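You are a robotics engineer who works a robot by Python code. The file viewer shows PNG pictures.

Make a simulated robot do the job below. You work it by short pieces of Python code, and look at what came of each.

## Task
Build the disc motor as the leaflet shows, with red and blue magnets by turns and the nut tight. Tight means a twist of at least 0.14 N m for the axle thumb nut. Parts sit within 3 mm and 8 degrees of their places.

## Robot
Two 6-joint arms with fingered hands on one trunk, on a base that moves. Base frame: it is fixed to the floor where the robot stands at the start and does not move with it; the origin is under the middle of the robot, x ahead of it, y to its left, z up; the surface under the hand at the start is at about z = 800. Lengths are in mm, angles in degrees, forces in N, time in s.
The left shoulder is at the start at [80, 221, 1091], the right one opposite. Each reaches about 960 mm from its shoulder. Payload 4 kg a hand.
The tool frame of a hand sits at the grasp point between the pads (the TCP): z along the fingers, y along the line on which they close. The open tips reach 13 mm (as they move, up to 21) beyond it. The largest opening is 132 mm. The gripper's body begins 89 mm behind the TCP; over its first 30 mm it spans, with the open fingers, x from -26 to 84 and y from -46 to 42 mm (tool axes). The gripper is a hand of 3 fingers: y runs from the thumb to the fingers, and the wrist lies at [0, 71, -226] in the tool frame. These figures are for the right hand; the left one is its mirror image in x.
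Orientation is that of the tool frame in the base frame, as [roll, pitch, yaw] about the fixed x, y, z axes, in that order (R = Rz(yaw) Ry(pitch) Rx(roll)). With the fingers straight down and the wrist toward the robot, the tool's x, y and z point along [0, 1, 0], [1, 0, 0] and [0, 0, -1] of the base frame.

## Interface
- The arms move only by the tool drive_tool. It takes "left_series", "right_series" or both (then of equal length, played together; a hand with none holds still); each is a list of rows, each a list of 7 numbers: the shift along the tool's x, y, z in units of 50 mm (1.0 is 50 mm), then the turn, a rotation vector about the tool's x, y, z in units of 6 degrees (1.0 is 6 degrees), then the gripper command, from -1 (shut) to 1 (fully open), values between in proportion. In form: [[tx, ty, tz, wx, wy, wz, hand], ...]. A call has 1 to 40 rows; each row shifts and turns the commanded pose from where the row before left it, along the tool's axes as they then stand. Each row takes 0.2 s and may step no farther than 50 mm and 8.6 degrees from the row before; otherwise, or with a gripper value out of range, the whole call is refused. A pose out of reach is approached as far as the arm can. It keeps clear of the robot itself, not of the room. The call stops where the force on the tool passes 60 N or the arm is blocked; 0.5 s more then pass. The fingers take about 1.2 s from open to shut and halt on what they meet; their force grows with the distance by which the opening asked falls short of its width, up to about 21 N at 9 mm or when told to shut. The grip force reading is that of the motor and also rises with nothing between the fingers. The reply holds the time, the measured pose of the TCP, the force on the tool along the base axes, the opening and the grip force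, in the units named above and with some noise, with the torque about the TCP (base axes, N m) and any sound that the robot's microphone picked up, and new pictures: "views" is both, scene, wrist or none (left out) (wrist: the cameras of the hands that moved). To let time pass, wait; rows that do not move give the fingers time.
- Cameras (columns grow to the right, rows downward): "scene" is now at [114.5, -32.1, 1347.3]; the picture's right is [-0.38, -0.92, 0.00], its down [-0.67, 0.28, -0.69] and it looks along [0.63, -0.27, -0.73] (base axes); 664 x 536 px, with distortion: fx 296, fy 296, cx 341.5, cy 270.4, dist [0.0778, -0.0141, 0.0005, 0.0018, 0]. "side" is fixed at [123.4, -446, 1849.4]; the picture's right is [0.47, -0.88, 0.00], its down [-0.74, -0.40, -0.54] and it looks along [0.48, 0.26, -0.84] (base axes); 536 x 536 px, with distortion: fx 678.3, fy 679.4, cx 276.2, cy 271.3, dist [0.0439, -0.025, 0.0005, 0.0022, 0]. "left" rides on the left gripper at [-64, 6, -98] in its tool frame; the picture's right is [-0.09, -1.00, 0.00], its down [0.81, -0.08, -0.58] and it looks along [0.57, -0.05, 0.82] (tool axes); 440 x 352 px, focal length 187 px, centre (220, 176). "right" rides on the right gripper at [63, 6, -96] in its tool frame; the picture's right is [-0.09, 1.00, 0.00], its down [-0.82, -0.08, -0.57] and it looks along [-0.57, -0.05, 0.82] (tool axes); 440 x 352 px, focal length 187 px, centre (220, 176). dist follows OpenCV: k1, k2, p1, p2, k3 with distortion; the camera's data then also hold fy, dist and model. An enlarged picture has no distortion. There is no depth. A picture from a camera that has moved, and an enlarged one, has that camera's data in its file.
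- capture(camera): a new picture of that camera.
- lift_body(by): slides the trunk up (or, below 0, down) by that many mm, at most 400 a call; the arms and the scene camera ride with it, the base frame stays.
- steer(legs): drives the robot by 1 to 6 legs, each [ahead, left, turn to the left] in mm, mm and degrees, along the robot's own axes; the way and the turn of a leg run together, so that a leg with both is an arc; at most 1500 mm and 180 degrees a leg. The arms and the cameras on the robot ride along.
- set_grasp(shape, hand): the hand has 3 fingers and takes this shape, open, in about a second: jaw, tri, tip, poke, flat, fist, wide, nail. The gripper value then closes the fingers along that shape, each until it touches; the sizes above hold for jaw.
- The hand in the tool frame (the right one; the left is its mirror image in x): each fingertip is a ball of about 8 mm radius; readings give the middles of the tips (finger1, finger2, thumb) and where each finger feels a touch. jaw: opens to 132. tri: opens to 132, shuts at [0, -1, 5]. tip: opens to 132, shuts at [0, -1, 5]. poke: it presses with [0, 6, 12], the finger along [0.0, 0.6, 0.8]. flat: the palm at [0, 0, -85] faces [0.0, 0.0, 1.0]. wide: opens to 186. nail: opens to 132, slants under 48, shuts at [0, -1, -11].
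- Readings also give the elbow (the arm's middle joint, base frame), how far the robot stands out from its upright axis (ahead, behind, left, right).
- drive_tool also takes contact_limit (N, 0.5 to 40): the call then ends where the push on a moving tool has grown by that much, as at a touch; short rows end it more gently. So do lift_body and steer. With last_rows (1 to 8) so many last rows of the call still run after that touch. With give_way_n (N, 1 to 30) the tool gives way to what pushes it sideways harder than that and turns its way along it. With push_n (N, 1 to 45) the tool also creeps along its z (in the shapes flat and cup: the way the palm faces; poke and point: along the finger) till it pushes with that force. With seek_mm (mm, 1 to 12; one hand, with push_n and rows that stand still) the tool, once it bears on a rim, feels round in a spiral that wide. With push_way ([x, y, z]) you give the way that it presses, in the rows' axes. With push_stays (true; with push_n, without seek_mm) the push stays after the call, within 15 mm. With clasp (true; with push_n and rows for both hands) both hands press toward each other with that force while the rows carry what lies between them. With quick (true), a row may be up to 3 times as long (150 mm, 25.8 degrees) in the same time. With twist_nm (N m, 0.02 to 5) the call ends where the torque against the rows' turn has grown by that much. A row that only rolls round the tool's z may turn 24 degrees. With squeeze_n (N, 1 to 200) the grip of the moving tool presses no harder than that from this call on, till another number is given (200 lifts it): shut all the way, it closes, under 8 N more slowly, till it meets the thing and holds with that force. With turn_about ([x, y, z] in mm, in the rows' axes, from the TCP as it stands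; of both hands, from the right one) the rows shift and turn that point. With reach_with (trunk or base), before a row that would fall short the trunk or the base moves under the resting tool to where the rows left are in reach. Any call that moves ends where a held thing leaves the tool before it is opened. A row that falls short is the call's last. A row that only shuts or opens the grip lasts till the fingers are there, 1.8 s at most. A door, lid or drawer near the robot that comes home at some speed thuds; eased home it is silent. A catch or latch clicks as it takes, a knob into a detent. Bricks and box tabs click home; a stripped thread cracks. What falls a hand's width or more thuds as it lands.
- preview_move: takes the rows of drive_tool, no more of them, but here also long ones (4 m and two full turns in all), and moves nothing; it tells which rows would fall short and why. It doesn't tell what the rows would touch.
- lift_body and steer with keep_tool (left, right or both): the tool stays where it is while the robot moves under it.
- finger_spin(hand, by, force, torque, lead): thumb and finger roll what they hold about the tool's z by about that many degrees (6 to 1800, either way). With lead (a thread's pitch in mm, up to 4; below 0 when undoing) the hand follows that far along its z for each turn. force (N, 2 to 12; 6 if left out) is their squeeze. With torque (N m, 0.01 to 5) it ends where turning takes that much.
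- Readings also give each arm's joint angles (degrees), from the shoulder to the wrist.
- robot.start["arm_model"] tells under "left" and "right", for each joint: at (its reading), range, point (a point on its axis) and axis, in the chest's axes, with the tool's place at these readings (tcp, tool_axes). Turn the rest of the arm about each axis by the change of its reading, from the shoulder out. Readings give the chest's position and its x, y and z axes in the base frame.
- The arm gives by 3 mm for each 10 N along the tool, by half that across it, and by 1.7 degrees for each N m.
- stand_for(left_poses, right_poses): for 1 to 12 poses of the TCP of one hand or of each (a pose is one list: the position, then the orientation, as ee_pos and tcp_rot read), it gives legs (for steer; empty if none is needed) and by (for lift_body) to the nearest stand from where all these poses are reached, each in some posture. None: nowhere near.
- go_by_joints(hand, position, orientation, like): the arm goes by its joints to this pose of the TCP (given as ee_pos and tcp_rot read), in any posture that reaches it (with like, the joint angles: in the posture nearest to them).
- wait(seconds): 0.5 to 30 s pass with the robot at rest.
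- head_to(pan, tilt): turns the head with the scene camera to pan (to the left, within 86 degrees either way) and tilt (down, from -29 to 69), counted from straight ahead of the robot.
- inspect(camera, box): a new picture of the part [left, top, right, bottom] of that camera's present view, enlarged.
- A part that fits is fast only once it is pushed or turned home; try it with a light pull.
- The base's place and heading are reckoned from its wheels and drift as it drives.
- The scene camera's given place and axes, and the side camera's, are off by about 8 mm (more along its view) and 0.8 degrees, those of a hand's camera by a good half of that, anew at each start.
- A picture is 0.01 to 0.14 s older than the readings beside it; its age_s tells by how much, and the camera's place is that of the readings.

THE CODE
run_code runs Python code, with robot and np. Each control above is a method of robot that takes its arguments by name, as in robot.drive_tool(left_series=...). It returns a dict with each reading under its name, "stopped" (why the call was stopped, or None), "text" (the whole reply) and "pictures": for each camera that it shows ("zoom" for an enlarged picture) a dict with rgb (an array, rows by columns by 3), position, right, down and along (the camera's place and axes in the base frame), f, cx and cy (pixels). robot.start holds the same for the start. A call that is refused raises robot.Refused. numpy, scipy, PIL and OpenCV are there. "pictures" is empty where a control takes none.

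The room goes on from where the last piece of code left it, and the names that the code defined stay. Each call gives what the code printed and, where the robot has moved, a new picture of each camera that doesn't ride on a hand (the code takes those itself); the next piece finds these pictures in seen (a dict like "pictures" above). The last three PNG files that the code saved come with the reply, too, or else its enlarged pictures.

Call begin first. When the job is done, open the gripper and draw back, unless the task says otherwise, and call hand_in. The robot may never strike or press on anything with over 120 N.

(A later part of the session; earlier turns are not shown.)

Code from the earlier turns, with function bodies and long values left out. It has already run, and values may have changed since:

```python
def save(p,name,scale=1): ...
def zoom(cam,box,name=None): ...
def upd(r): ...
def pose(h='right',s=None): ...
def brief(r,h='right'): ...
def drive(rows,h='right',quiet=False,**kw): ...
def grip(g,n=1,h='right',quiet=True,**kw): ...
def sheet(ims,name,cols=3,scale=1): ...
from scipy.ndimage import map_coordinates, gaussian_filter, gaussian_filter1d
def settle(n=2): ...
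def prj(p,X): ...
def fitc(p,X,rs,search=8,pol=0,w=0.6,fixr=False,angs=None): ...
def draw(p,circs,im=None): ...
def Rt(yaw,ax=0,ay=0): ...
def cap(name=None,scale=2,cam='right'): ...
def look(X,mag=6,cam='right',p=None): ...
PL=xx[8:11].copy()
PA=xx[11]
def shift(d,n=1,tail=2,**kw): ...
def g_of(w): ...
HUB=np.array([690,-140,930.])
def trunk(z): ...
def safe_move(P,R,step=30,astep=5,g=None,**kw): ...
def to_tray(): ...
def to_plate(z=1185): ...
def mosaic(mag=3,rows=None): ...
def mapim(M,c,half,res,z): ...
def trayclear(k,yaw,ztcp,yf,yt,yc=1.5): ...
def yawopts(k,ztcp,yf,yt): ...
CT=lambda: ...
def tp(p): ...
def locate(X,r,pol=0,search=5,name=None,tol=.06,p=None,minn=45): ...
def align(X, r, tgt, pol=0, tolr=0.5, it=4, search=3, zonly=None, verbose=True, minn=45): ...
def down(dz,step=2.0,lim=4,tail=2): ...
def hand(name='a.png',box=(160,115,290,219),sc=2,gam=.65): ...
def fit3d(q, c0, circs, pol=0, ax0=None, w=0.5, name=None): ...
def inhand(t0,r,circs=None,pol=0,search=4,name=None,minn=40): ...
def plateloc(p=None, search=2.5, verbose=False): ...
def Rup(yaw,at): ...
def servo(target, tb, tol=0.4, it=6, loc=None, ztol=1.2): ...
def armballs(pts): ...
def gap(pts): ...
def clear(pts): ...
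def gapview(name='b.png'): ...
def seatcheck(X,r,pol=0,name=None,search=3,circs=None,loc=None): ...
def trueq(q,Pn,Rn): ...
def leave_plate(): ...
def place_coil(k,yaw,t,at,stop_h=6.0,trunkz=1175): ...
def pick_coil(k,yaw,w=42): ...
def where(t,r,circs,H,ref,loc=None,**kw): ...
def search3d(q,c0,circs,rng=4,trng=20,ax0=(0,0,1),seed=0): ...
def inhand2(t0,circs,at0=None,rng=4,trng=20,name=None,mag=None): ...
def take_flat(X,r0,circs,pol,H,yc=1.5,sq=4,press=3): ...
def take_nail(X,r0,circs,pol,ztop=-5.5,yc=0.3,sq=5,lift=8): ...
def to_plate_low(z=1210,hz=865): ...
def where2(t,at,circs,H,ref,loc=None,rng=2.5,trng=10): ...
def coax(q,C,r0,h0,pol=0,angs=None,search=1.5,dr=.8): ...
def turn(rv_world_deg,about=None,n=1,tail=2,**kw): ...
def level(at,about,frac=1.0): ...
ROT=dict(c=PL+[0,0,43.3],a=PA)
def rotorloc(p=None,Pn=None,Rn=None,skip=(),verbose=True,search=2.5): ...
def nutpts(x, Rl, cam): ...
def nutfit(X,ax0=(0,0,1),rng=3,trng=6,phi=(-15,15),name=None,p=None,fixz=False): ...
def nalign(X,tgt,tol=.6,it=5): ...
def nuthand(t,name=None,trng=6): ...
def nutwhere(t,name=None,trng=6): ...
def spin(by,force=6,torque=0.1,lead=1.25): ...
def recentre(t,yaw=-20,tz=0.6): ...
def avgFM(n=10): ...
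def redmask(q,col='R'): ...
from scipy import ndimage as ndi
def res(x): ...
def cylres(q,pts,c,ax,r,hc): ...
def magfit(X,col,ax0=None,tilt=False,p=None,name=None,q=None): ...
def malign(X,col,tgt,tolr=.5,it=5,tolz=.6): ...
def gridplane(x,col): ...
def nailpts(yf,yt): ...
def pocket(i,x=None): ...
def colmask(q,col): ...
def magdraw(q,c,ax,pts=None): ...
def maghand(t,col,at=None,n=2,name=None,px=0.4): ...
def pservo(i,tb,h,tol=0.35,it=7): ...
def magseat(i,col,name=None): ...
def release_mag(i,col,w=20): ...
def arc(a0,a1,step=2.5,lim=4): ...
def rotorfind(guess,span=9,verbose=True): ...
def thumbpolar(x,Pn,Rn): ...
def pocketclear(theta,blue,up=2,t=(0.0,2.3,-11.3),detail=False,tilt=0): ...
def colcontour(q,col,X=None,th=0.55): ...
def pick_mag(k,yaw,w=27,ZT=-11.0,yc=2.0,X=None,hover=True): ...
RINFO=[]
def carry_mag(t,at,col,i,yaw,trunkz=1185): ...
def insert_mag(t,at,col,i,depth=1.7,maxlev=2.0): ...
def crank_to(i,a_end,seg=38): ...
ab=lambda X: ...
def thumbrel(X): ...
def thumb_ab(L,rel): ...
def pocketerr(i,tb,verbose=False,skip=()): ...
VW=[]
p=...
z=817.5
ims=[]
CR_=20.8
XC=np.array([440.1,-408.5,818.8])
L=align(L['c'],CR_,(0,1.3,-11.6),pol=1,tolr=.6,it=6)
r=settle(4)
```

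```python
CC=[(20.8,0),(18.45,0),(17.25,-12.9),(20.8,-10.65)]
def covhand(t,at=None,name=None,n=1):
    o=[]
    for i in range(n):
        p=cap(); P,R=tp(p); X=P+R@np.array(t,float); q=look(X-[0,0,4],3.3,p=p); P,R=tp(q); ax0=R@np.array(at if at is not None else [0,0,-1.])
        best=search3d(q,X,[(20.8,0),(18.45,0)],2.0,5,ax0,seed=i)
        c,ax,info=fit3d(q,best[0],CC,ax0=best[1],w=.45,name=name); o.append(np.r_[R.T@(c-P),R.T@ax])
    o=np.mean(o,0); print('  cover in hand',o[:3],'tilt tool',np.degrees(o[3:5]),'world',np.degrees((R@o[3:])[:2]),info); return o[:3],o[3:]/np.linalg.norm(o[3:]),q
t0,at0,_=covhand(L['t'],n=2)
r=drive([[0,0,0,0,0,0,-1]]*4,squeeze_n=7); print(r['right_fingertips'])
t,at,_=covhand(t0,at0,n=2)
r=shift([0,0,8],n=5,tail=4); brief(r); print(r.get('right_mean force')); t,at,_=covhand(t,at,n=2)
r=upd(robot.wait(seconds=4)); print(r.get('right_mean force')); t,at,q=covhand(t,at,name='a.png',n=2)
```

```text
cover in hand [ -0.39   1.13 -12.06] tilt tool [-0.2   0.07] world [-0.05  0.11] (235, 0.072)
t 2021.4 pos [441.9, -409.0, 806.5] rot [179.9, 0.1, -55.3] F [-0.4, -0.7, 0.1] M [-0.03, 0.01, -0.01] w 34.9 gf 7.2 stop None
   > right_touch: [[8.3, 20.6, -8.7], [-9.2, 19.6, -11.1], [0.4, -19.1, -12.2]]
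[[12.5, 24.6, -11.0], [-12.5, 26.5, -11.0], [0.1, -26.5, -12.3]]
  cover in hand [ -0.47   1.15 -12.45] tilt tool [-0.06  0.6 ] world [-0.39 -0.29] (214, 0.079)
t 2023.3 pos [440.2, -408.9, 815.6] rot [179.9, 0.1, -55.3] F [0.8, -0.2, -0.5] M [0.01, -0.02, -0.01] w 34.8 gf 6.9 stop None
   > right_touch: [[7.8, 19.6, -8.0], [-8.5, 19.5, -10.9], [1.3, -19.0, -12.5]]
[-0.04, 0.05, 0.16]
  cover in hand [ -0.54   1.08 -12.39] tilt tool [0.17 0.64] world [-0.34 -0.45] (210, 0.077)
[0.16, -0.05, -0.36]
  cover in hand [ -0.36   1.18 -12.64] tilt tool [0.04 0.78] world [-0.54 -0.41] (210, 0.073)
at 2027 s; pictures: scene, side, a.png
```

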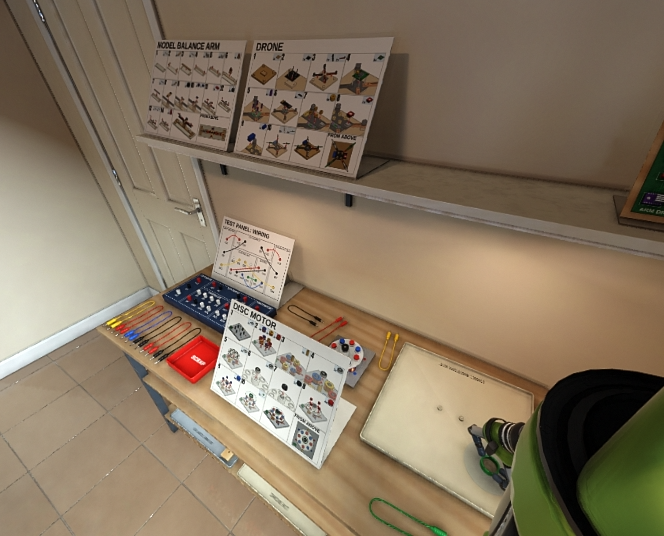

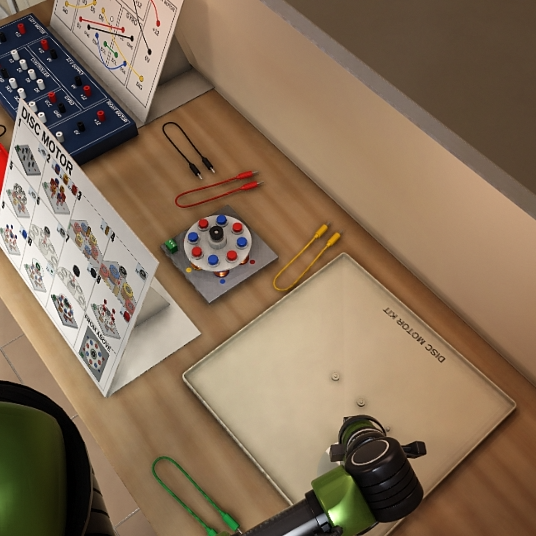

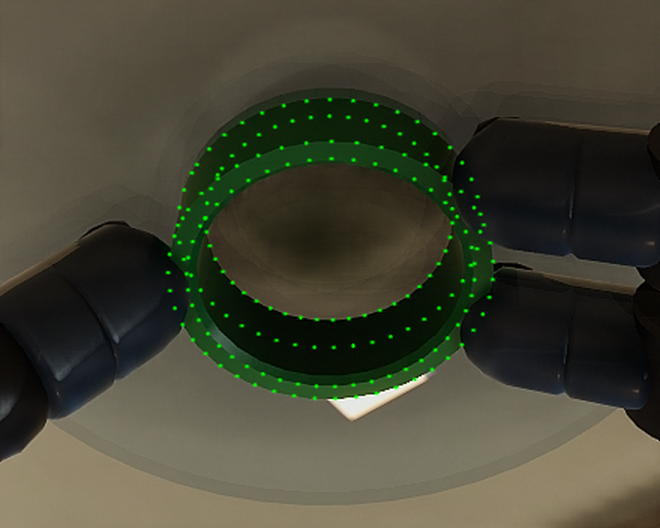

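```python
P,R=pose(); safe_move([P[0],P[1],845],R,step=7); t,at,_=covhand(t,at)
safe_move([600,-260,850],Rt(-35),step=9,astep=2); t,at,_=covhand(t,at)
safe_move([690,-150,880],Rt(-18),step=9,astep=2); trunk(1195); t,at,_=covhand(t,at)
CH=13.5; tb=t-at*CH; R=Rup(-15,at)
safe_move([700,-90,893],R,step=8,astep=2); safe_move(np.array([*ROT['c'][:2],888])-R@tb,R,step=7); settle(3)
def coverr(t,at,verbose=False):
    p=cap()
    try: Pn,Rn,ks=plateloc(p)
    except AssertionError: Pn,Rn=tp(p); ks=[]
    try: x=rotorloc(p,Pn,Rn,verbose=verbose)
    except AssertionError:
        assert len(ks)>=2,'lost'; x=np.r_[ROT['c'],ROT['a'],0,0]; RINFO[:]=[]
    W=Pn+Rn@(t-at*CH); e=W-x[:3]; print('  cover bottom rel hub top',e,'(by plate',W-ROT['c'],') tilt',np.degrees((Rn@at)[:2]),'rotor',round(x[3]-PA,1),len(ks),[k for k,_ in RINFO]); return e,W-ROT['c']
t,at,q=covhand(t,at,n=2,name='b.png'); e,e2=coverr(t,at,True); hand('a.png',box=(120,70,330,238))
```

```text
cover in hand [ -0.33   0.63 -12.67] tilt tool [ 0.05 -0.55] world [0.55 0.17] (201, 0.07)
  cover in hand [ -0.54   0.57 -12.28] tilt tool [ 0.31 -0.64] world [0.76 0.5 ] (218, 0.081)
  cover in hand [ -0.3    0.82 -12.68] tilt tool [ 0.25 -0.19] world [ 0.39 -0.14] (216, 0.076)
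  cover in hand [ -0.38   0.83 -12.58] tilt tool [ 0.34 -0.21] world [-0.2   0.17] (199, 0.069)
  rotor hub top rel plate [ 0.22 -0.12 43.64] angle-PA -270.71 tilt [-0.01 -0.04] [0, 2, 4, 5, 7] rms 0.043
  cover bottom rel hub top [ 0.83  0.19 30.14] (by plate [ 0.94  0.16 30.08] ) tilt [-0.2   0.17] rotor -270.7 3 [0, 2, 4, 5, 7]
at 2047 s; pictures: scene, side, b.png, a.png
```

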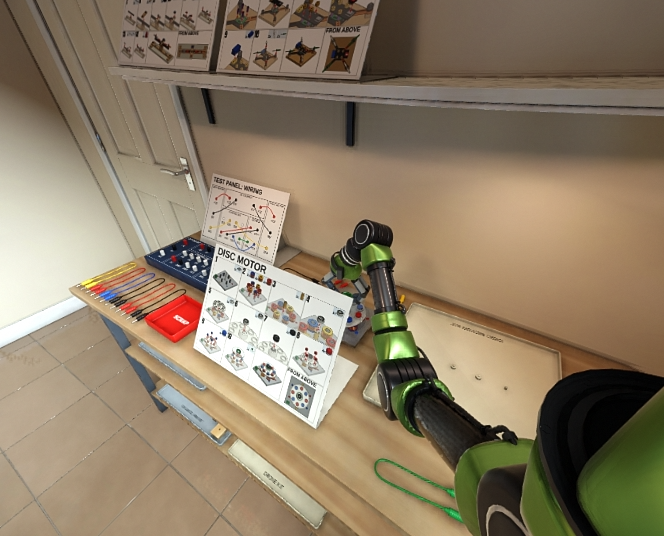

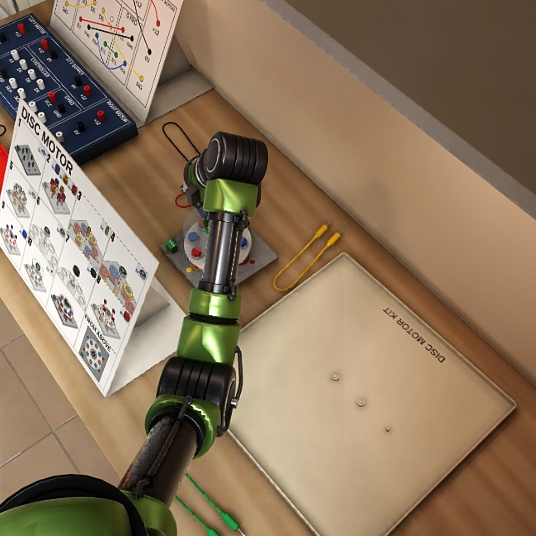

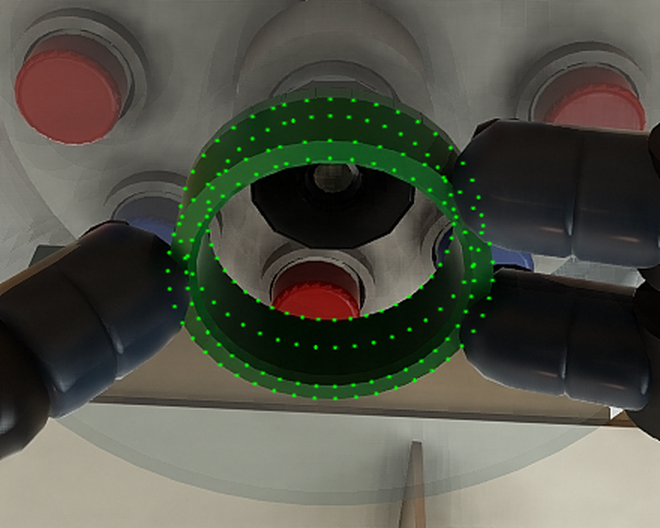

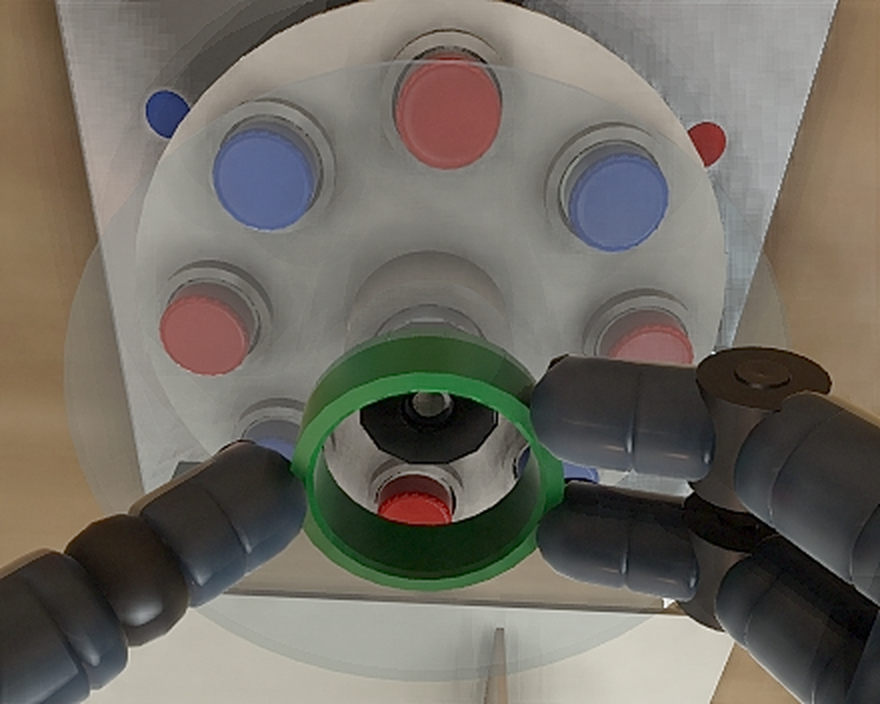

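```python
def cservo(t,at,h,tol=.3,it=8):
    for k in range(it):
        e,e2=coverr(t,at); d=np.array([0,0,h])-e
        if np.linalg.norm(d[:2])<tol and abs(d[2])<1.0 or k==it-1: break
        if abs(d[2])<.7: d[2]=0
        r=shift(d*(1 if np.linalg.norm(d)>1.5 else 0.8),n=max(1,int(np.linalg.norm(d)/2.5)),tail=3); F=np.array(r['right_mean force']); assert np.linalg.norm(F)<2.5,F
    return e
e=cservo(t,at,21,tol=1); e=cservo(t,at,7,tol=1); t,at,q=covhand(t,at,n=2); e=cservo(t,at,2.0); t,at,q=covhand(t,at,n=2,name='b.png'); e,e2=coverr(t,at,True); hand('a.png',box=(150,100,300,220))
```

```text
cover bottom rel hub top [ 0.84  0.18 30.15] (by plate [ 0.94  0.17 30.08] ) tilt [-0.2   0.17] rotor -270.7 3 [0, 2, 4, 5, 7]
  cover bottom rel hub top [ 0.12  0.8  21.  ] (by plate [ 0.3   0.75 21.07] ) tilt [-0.14  0.11] rotor -270.7 3 [0, 5, 6, 7]
  cover bottom rel hub top [ 0.12  0.8  21.02] (by plate [ 0.31  0.75 21.07] ) tilt [-0.13  0.11] rotor -270.7 3 [0, 5, 7]
  cover bottom rel hub top [-0.07 -0.88  6.81] (by plate [ 0.07 -0.89  6.79] ) tilt [-0.16  0.16] rotor -270.7 3 [0, 5, 7]
  cover in hand [ -0.18   1.63 -13.11] tilt tool [-0.14  1.54] world [-1.06 -1.42] (193, 0.068)
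  cover bottom rel hub top [ 0.14 -1.33  7.37] (by plate [ 0.27 -1.34  7.33] ) tilt [-1.07 -1.41] rotor -270.7 3 [0, 5, 7]
  cover bottom rel hub top [-0.59  0.49  1.67] (by plate [-0.47  0.45  1.66] ) tilt [-1.08 -1.44] rotor -270.7 3 [0, 5, 6, 7]
  cover bottom rel hub top [0.15 0.35 1.89] (by plate [0.3  0.2  1.96] ) tilt [-1.08 -1.41] rotor -270.6 2 [0, 5, 6, 7]
  cover bottom rel hub top [ 0.03 -0.95  2.03] (by plate [ 0.15 -0.97  1.98] ) tilt [-1.05 -1.44] rotor -270.7 3 [5, 6, 7]
  cover bottom rel hub top [-0.4  -0.2   1.21] (by plate [-0.25 -0.2   1.19] ) tilt [-1.06 -1.42] rotor -270.7 3 [0, 5, 6, 7]
  cover bottom rel hub top [ 0.32 -0.39  2.35] (by plate [ 0.54 -0.43  2.39] ) tilt [-0.94 -1.42] rotor -270.7 3 [0, 5, 6, 7]
  cover bottom rel hub top [-0.13  0.37  2.54] (by plate [0.05 0.22 2.59] ) tilt [-1.05 -1.43] rotor -270.6 2 [0, 5, 6, 7]
  cover bottom rel hub top [-0.11  0.34  2.52] (by plate [0.05 0.31 2.51] ) tilt [-1.04 -1.43] rotor -270.7 3 [0, 5, 6, 7]
  cover in hand [ -0.12   1.28 -13.  ] tilt tool [-0.36  0.88] world [-1.09 -0.77] (191, 0.073)
  rotor hub top rel plate [ 0.29 -0.14 43.76] angle-PA -270.67 tilt [-0.07  0.19] [0, 5, 6, 7] rms 0.041
  cover bottom rel hub top [0.02 0.49 2.32] (by plate [0.2  0.45 2.39] ) tilt [-1.08 -0.74] rotor -270.7 3 [0, 5, 6, 7]
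at 2057 s; pictures: scene, side, b.png, a.png
```

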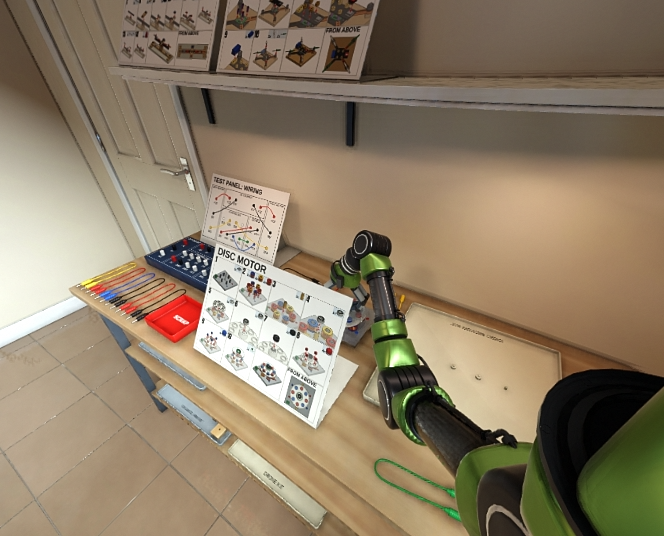

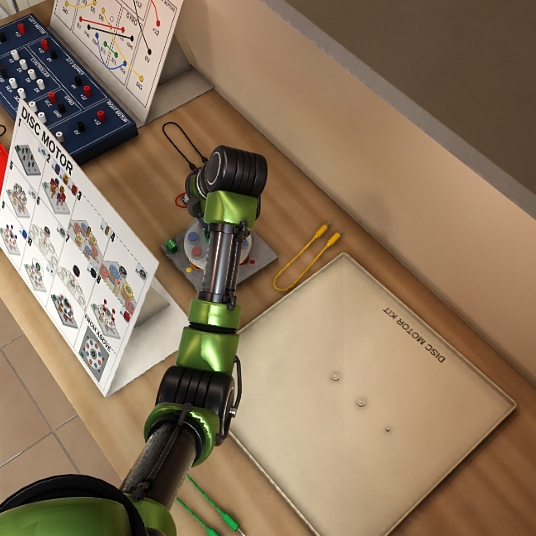

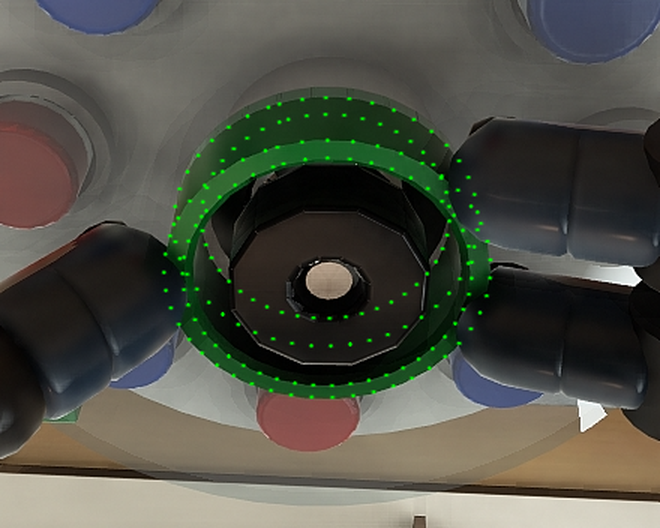

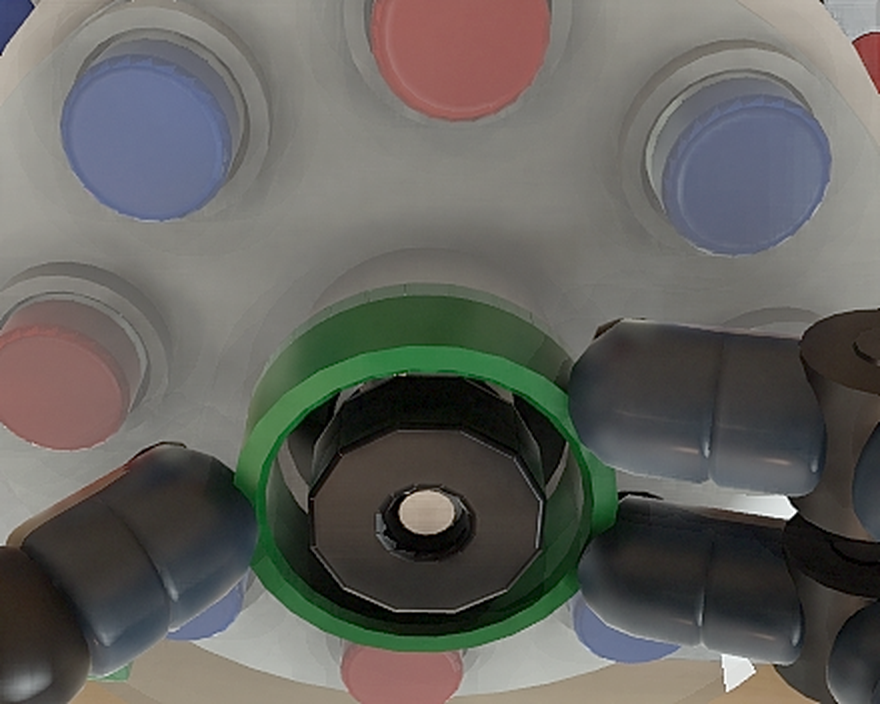

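```python
tc=np.array([-0.28,0.95,-12.75]); atc=np.array([0.0,0.002,-1.0])
e,e2=coverr(tc,atc)
for k in range(10):
    d=np.array([-e[0]*.6,-e[1]*.6,-1.0 if e[2]>-1.8 else -0.6])
    if np.linalg.norm(e[:2])>.8 and e[2]>-0.5: d[2]=0
    r=shift(d,n=1,tail=4); F=np.array(r['right_mean force']); e,e2=coverr(tc,atc); print('   F',F,'M',r['right_moment'])
    if F[2]>1.0 or e[2]<-4.5: break
t,at,q=covhand(tc,atc,n=2,name='b.png'); coverr(t,at); hand('a.png',box=(150,100,300,220))
```

```text
cover bottom rel hub top [-0.15  0.7   2.16] (by plate [0.01 0.65 2.16] ) tilt [-0.54 -0.09] rotor -270.7 3 [0, 5, 6, 7]
  cover bottom rel hub top [0.64 0.56 1.4 ] (by plate [0.82 0.37 1.43] ) tilt [-0.52 -0.15] rotor -270.6 2 [0, 5, 6, 7]
   F [ 0.16  0.03 -0.28] M [-0.01, -0.01, 0.04]
  cover bottom rel hub top [0.35 0.27 1.56] (by plate [0.53 0.1  1.55] ) tilt [-0.52 -0.14] rotor -270.6 2 [0, 5, 6, 7]
   F [ 0.   -0.07 -0.61] M [0.03, 0.05, 0.01]
  cover bottom rel hub top [0.05 0.01 0.59] (by plate [ 0.25 -0.05  0.69] ) tilt [-0.5 -0.1] rotor -270.7 3 [5, 6, 7]
   F [-0.22  0.01 -0.18] M [-0.03, -0.03, -0.03]
  cover bottom rel hub top [-0.16 -0.25 -0.18] (by plate [-0.07 -0.29 -0.25] ) tilt [-0.53 -0.07] rotor -270.6 2 [0, 5, 6, 7]
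   F [-0.15  0.14 -0.24] M [0.0, 0.02, -0.01]
  cover bottom rel hub top [-0.37  0.42 -1.8 ] (by plate [-0.65  0.26 -1.73] ) tilt [-0.59 -0.08] rotor -270.9 3 [0, 5, 6, 7]
   F [ 0.02 -0.01 -0.07] M [0.04, 0.01, -0.02]
  cover bottom rel hub top [ 0.07  0.45 -2.29] (by plate [-0.    0.21 -2.16] ) tilt [-0.57 -0.09] rotor -270.9 3 [5, 6, 7]
   F [-0.35  0.28  0.11] M [0.0, 0.02, 0.0]
  cover bottom rel hub top [ 0.    0.37 -2.41] (by plate [-0.27  0.03 -2.35] ) tilt [-0.58 -0.1 ] rotor -270.9 3 [5, 6, 7]
   F [0.31 0.2  1.14] M [-0.02, -0.05, -0.02]
  cover in hand [ -0.45   1.32 -12.86] tilt tool [ 0.4  -0.17] world [-0.12  0.05] (168, 0.077)
  cover bottom rel hub top [-0.38  0.03 -2.38] (by plate [-0.65 -0.34 -2.25] ) tilt [-0.12  0.08] rotor -270.9 3 [5, 6, 7]
at 2064 s; pictures: scene, side, b.png, a.png
```

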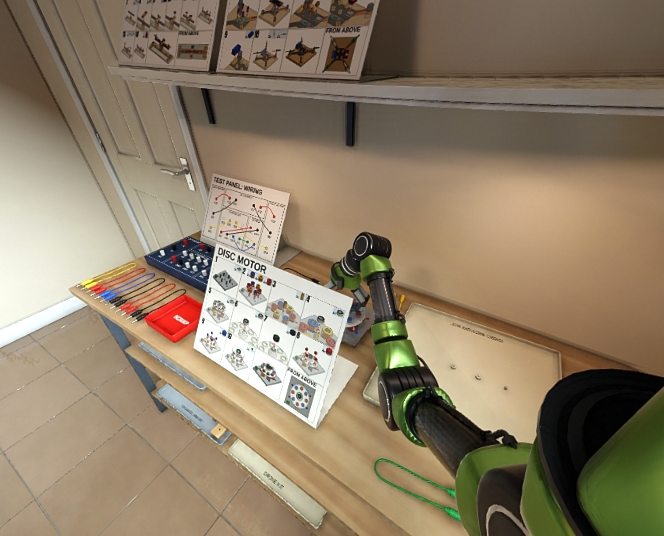

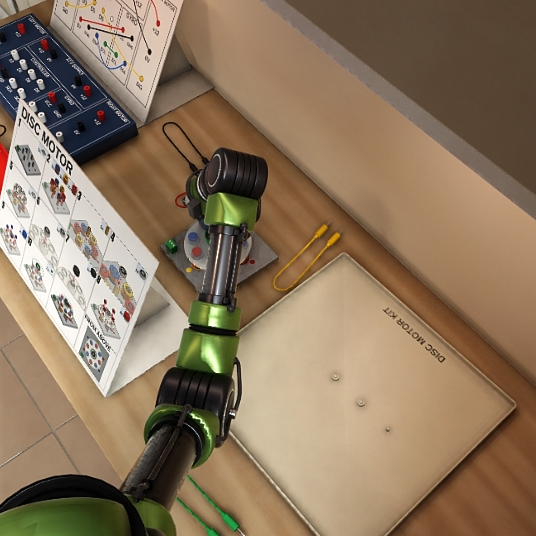

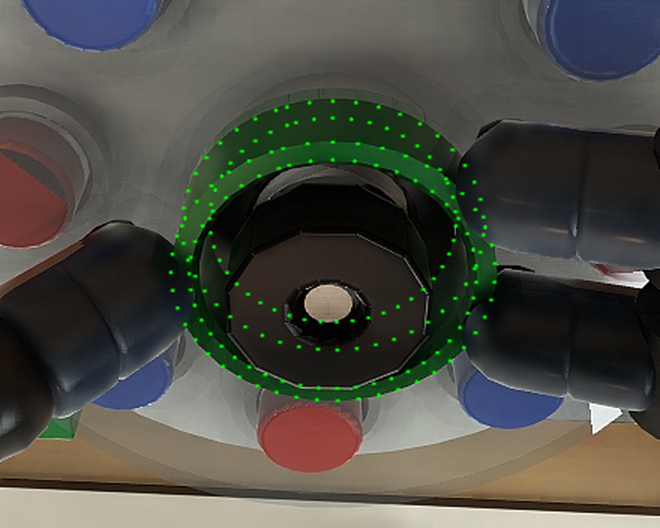

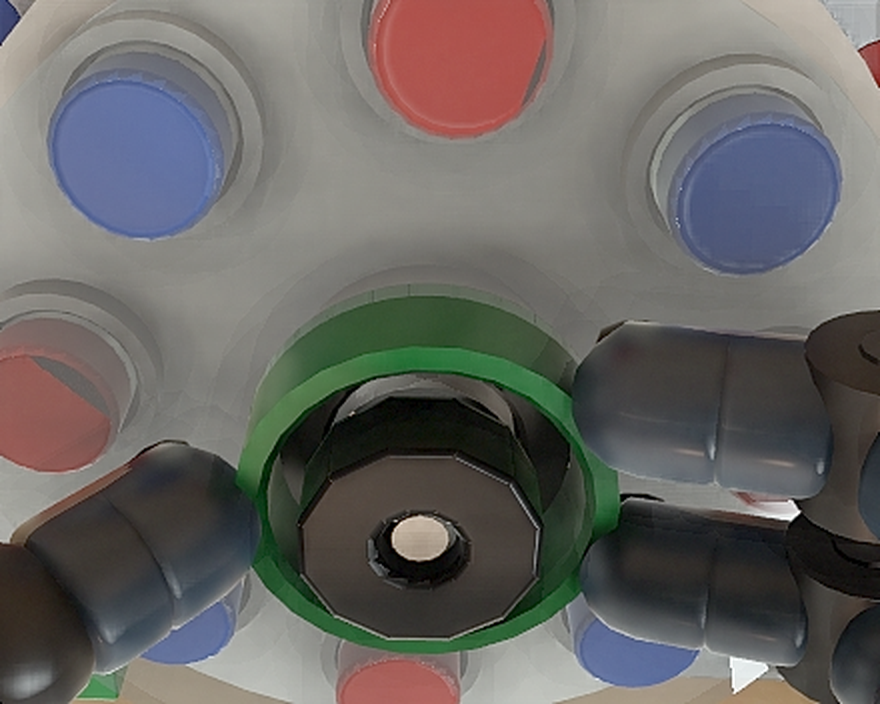

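```python
r=grip(g_of(47),4); r=settle(2); print(r['right_fingertips'],r['right_ft_force'])
r=shift([0,0,35],n=9); r=grip(1,3); settle(3)
def covseat(name=None):
    p=cap(); Pn,Rn,ks=plateloc(p); x=rotorloc(p,Pn,Rn); X=x[:3]+[0,0,10.8]; q=trueq(look(X-[0,0,4],4,p=p),Pn,Rn)
    b=search3d(q,X,[(20.8,0),(18.45,0)],2.0,4); c,ax,info=fit3d(q,b[0],[(20.8,0),(18.45,0),(20.8,-10.65)],ax0=b[1],w=.45,name=name)
    print('  ring top rel hub top',c-x[:3],'bottom h',round(c[2]-13.5-x[2],2),'tilt',np.degrees(ax[:2]),info,ks); return p
covseat('b.png'); hand('a.png',box=(120,60,330,228),gam=.8)
safe_move([740,-20,900],Rt(-15),step=10); settle(3); covseat(); hand('c.png',box=(130,85,310,229),gam=.8)
```

```text
[[11.5, 30.0, -11.0], [-12.7, 31.2, -11.2], [-0.5, -32.1, -11.5]] [0.1, -0.3, -0.6]
  rotor hub top rel plate [ 0.01 -0.34 43.72] angle-PA -270.88 tilt [0.02 0.2 ] [0, 4, 5, 6, 7] rms 0.048
  ring top rel hub top [-0.17 -0.08 11.69] bottom h -1.81 tilt [-0.71  0.17] (192, 0.068) ['Yf', 'Bl', 'Rr']
  rotor hub top rel plate [-0.07 -0.27 43.61] angle-PA -270.88 tilt [-0.05  0.02] [0, 1, 3, 6, 7] rms 0.051
  ring top rel hub top [ 0.21 -0.16 11.85] bottom h -1.65 tilt [-0.8   0.24] (178, 0.069) ['Bl', 'Rr']
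at 2074 s; pictures: scene, side, b.png, a.png, c.png
```

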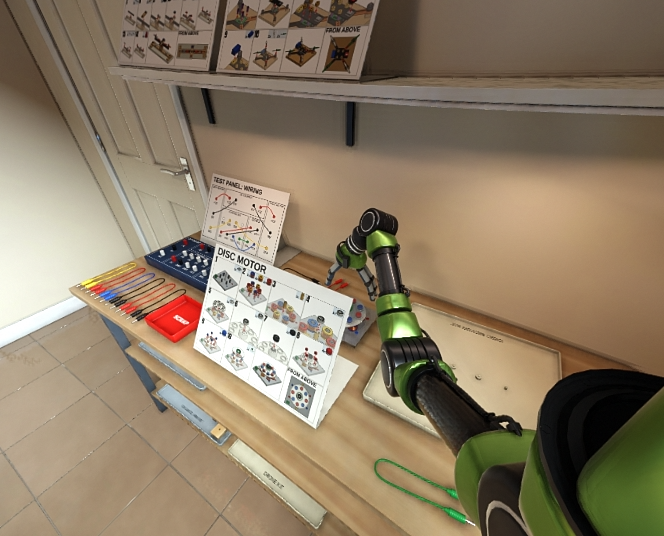

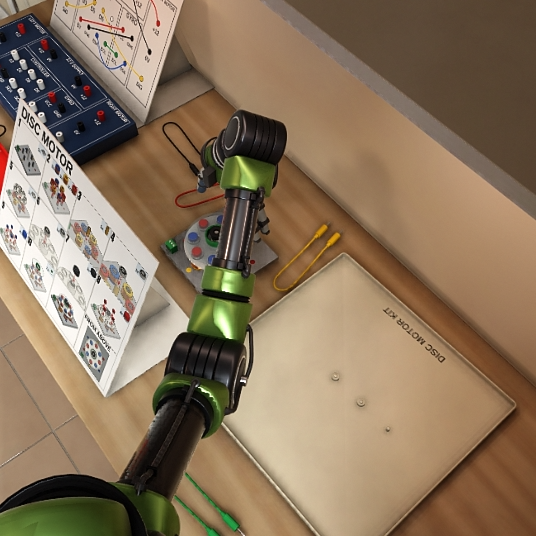

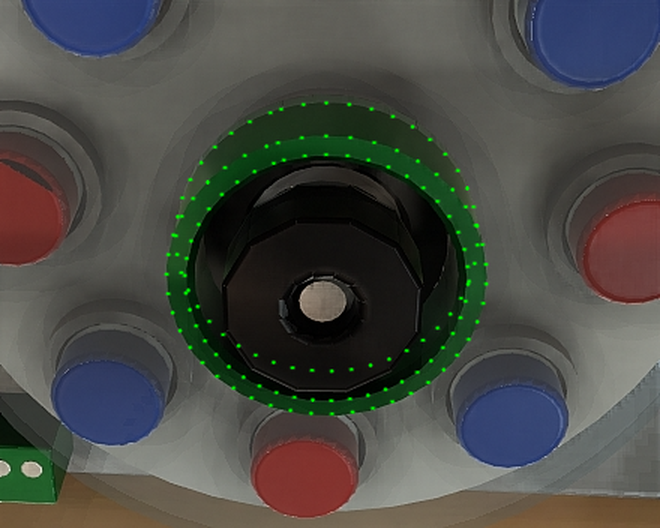

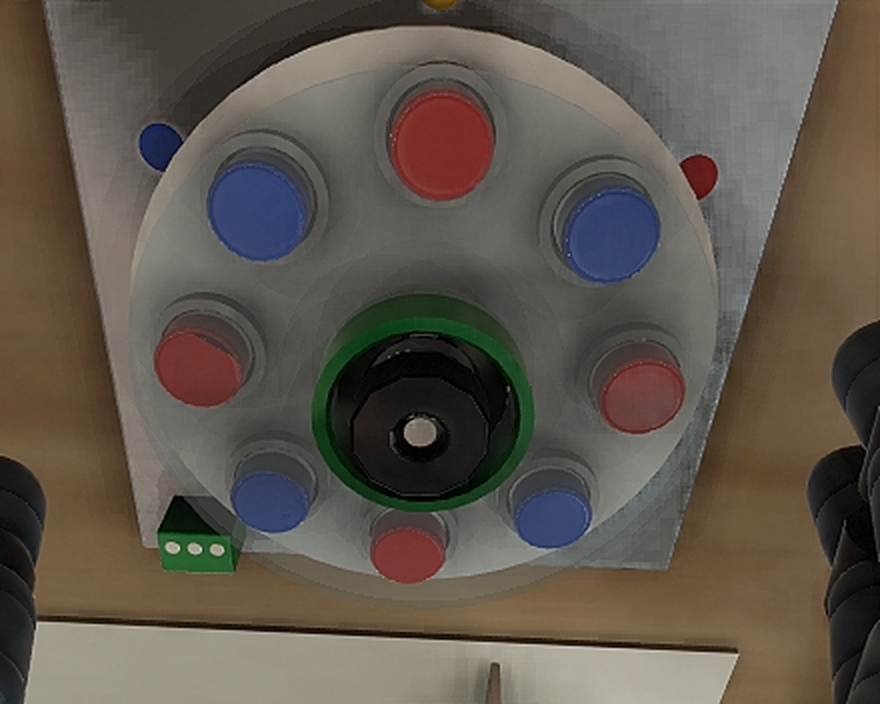

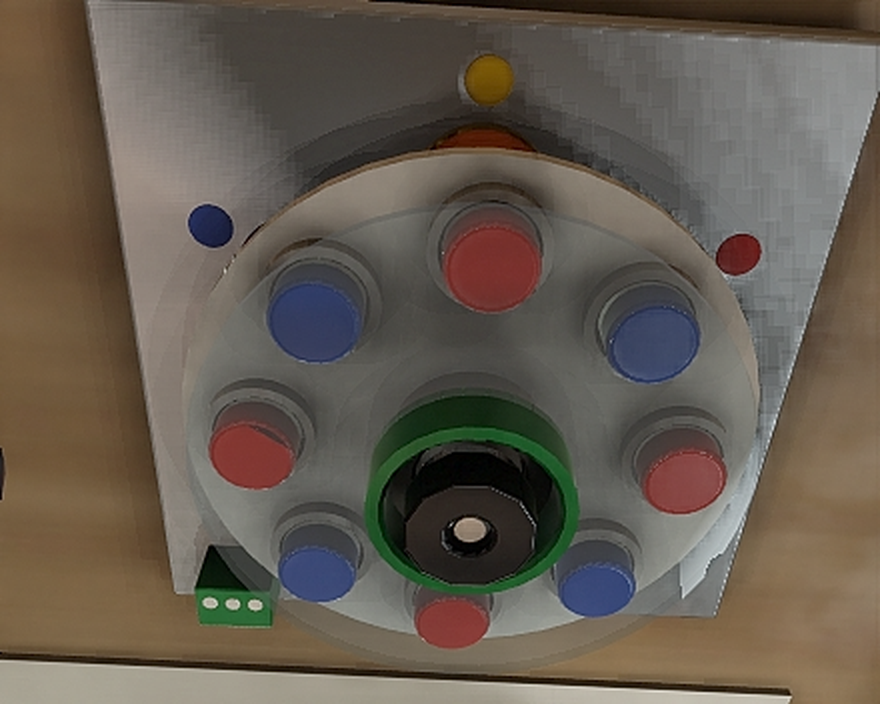

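```python
safe_move(HUB,Rt(-30)); trunk(1390)
safe_move([690,-200,900],Rt(-75),step=20); safe_move([690,-200,845],Rt(-80),step=12); settle(3)
p=cap(); q=look(PL+[0,0,28],4.5,p=p); save((255*(q['rgb']/255.)**.75).astype(np.uint8),'a.png',3)
q=zoom('side',[150,190,300,320]); save(q,'b.png',1.6)
```

```text
Traceback (most recent call last):
  File "code198", line 2, in <module>
    safe_move([690,-200,900],Rt(-75),step=20); safe_move([690,-200,845],Rt(-80),step=12); settle(3)
                                               ~~~~~~~~~^^^^^^^^^^^^^^^^^^^^^^^^^^^^^^^^
  File "code47", line 10, in safe_move
    assert o['err']<1.5 and o['leaf']>55 and o['hand']>45 and o['shelf']>75 and o['elbz']>900 and o['wall']>12,o
           ^^^^^^^^^^^^^^^^^^^^^^^^^^^^^^^^^^^^^^^^^^^^^^^^^^^^^^^^^^^^^^^^^^^^^^^^^^^^^^^^^^^^^^^^^^^^^^^^^^^
AssertionError: {'err': 6.1, 'leaf': 172.0, 'hand': 198.2, 'shelf': 272.9, 'elbz': 1048.1, 'marg': 0.0, 'wall': 128.5}
at 2082 s; pictures: scene, side
```

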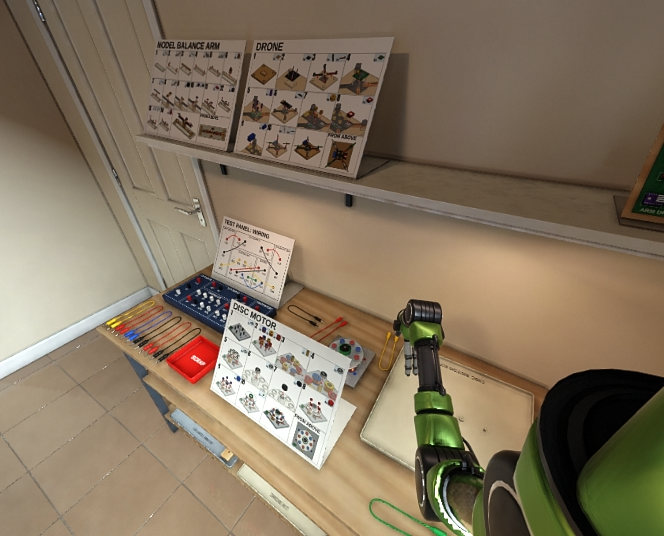

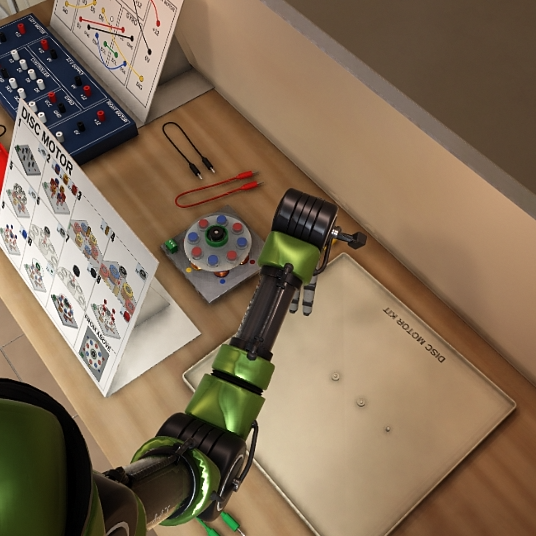

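```python
safe_move([735,-200,900],Rt(-66),step=15); safe_move([735,-200,848],Rt(-66),step=12); settle(3)
p=cap(); q=look(PL+[0,0,28],3.6,p=p); save((255*(q['rgb']/255.)**.75).astype(np.uint8),'a.png',3)
q=zoom('side',[150,190,300,320]); save(q,'b.png',1.6)
```

```text
at 2085 s; pictures: scene, side, a.png, b.png
```

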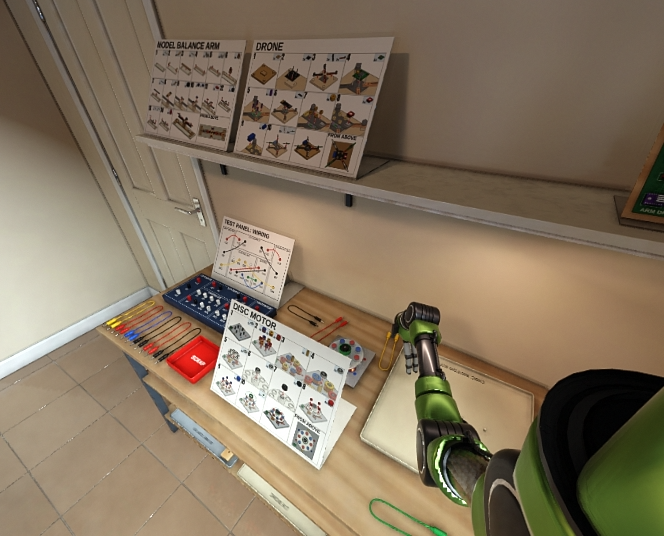

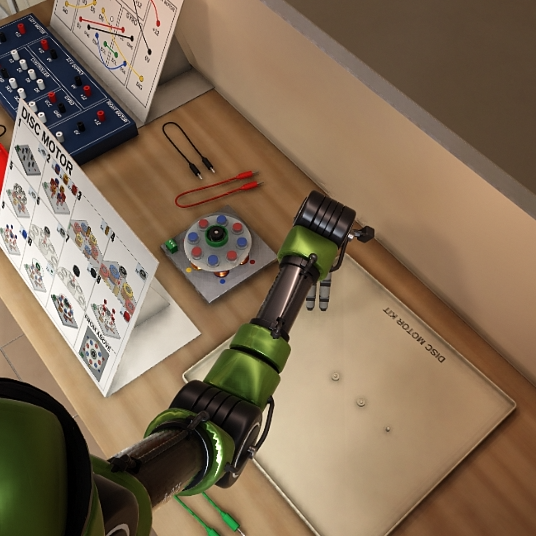

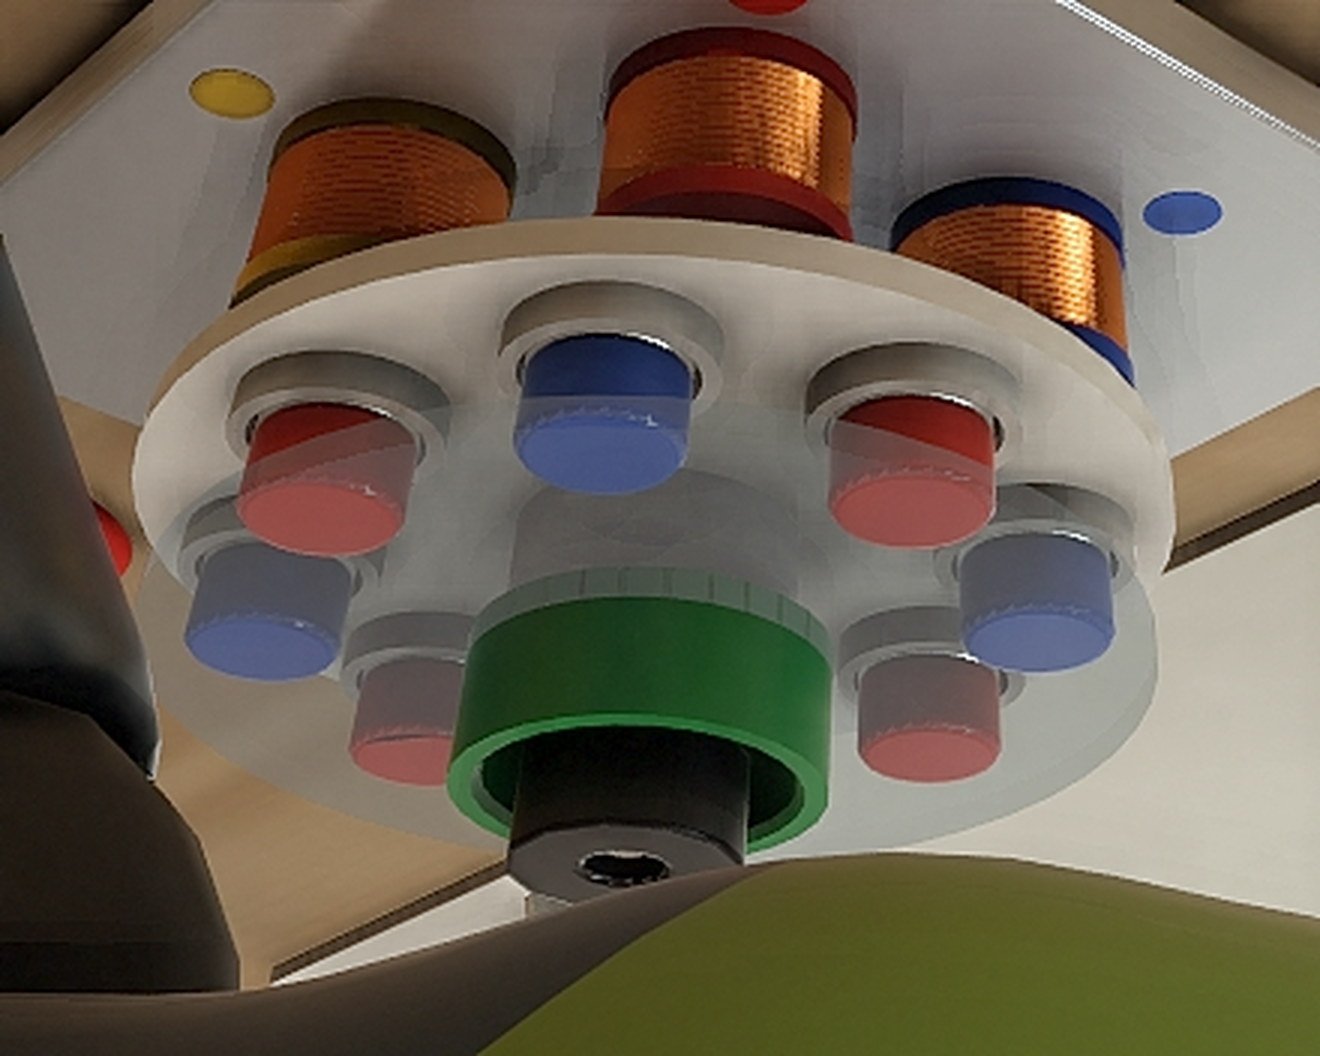

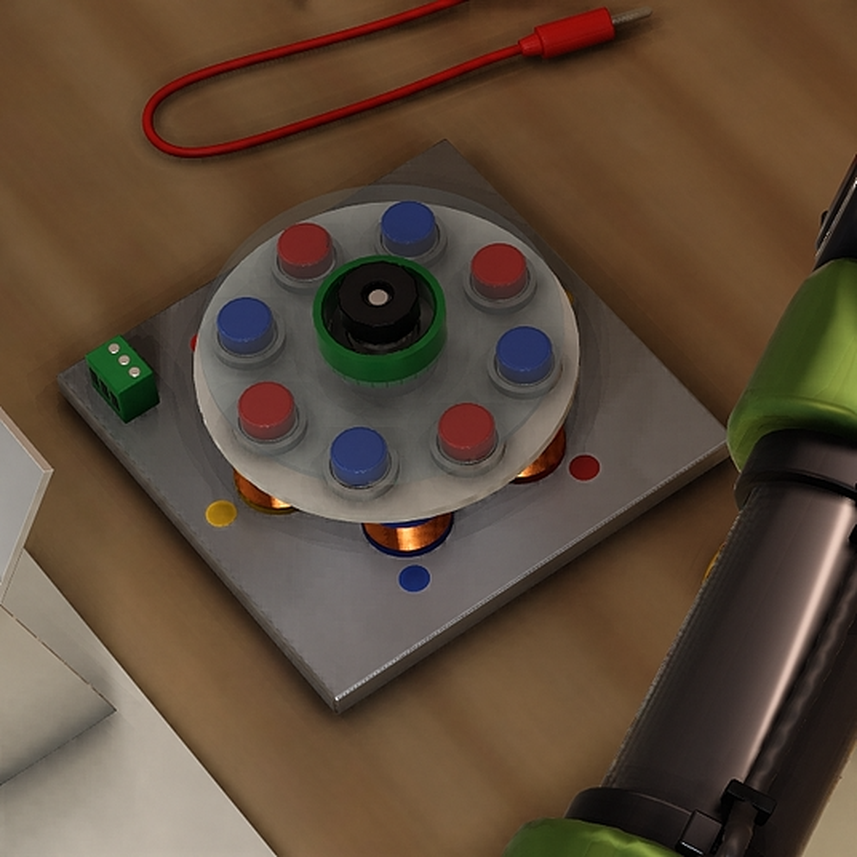

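```python
safe_move([735,-200,925],Rt(-60),step=15); safe_move(HUB,Rt(-30)); trunk(1210)
safe_move([702,-10,912],Rt(-15),step=15); settle(3)
P,R=pose(); t,W=nutwhere(R.T@(PL+[0,0,61.3]-P),name='c.png',trng=2)
safe_move(HUB+[0,0,10],Rt(-30)); trunk(1350); safe_move([560,-290,1010],Rt(-50),step=25); r=grip(1,2); r=upd(robot.wait(seconds=3)); brief(r); print(r['left_ee_pos'],r['left_ft_force'],r['left_grip_width'])
S=cap(cam='side'); sheet([robot.start['pictures']['side']['rgb'],S['rgb']],'a.png',2,1.4)
```

```text
nut [703.35  -9.76 876.1 ] tool [ 0.98 -1.65 34.2 ] tilt tool [0.87 0.66] world [ 1.01 -0.34] phi -6.7 score 7.86 agree 0.29
  nut top rel plate [ 0.67 -0.22 62.44] collar bottom h 48.94 world tilt [-0.1  0.3] phi -6.7 plate corr [-0.3 -0.  -0.3] turn 0.08
t 2104.3 pos [559.1, -288.7, 1010.8] rot [180.0, 0.3, -50.1] F [0.2, 0.3, 0.1] M [0.0, 0.0, -0.01] w 131.5 gf 0.0 stop None
[-278.8, 614.6, 946.5] [0.8, -0.7, 0.0] 132.0
at 2104 s; pictures: scene, side, c.png, a.png
```

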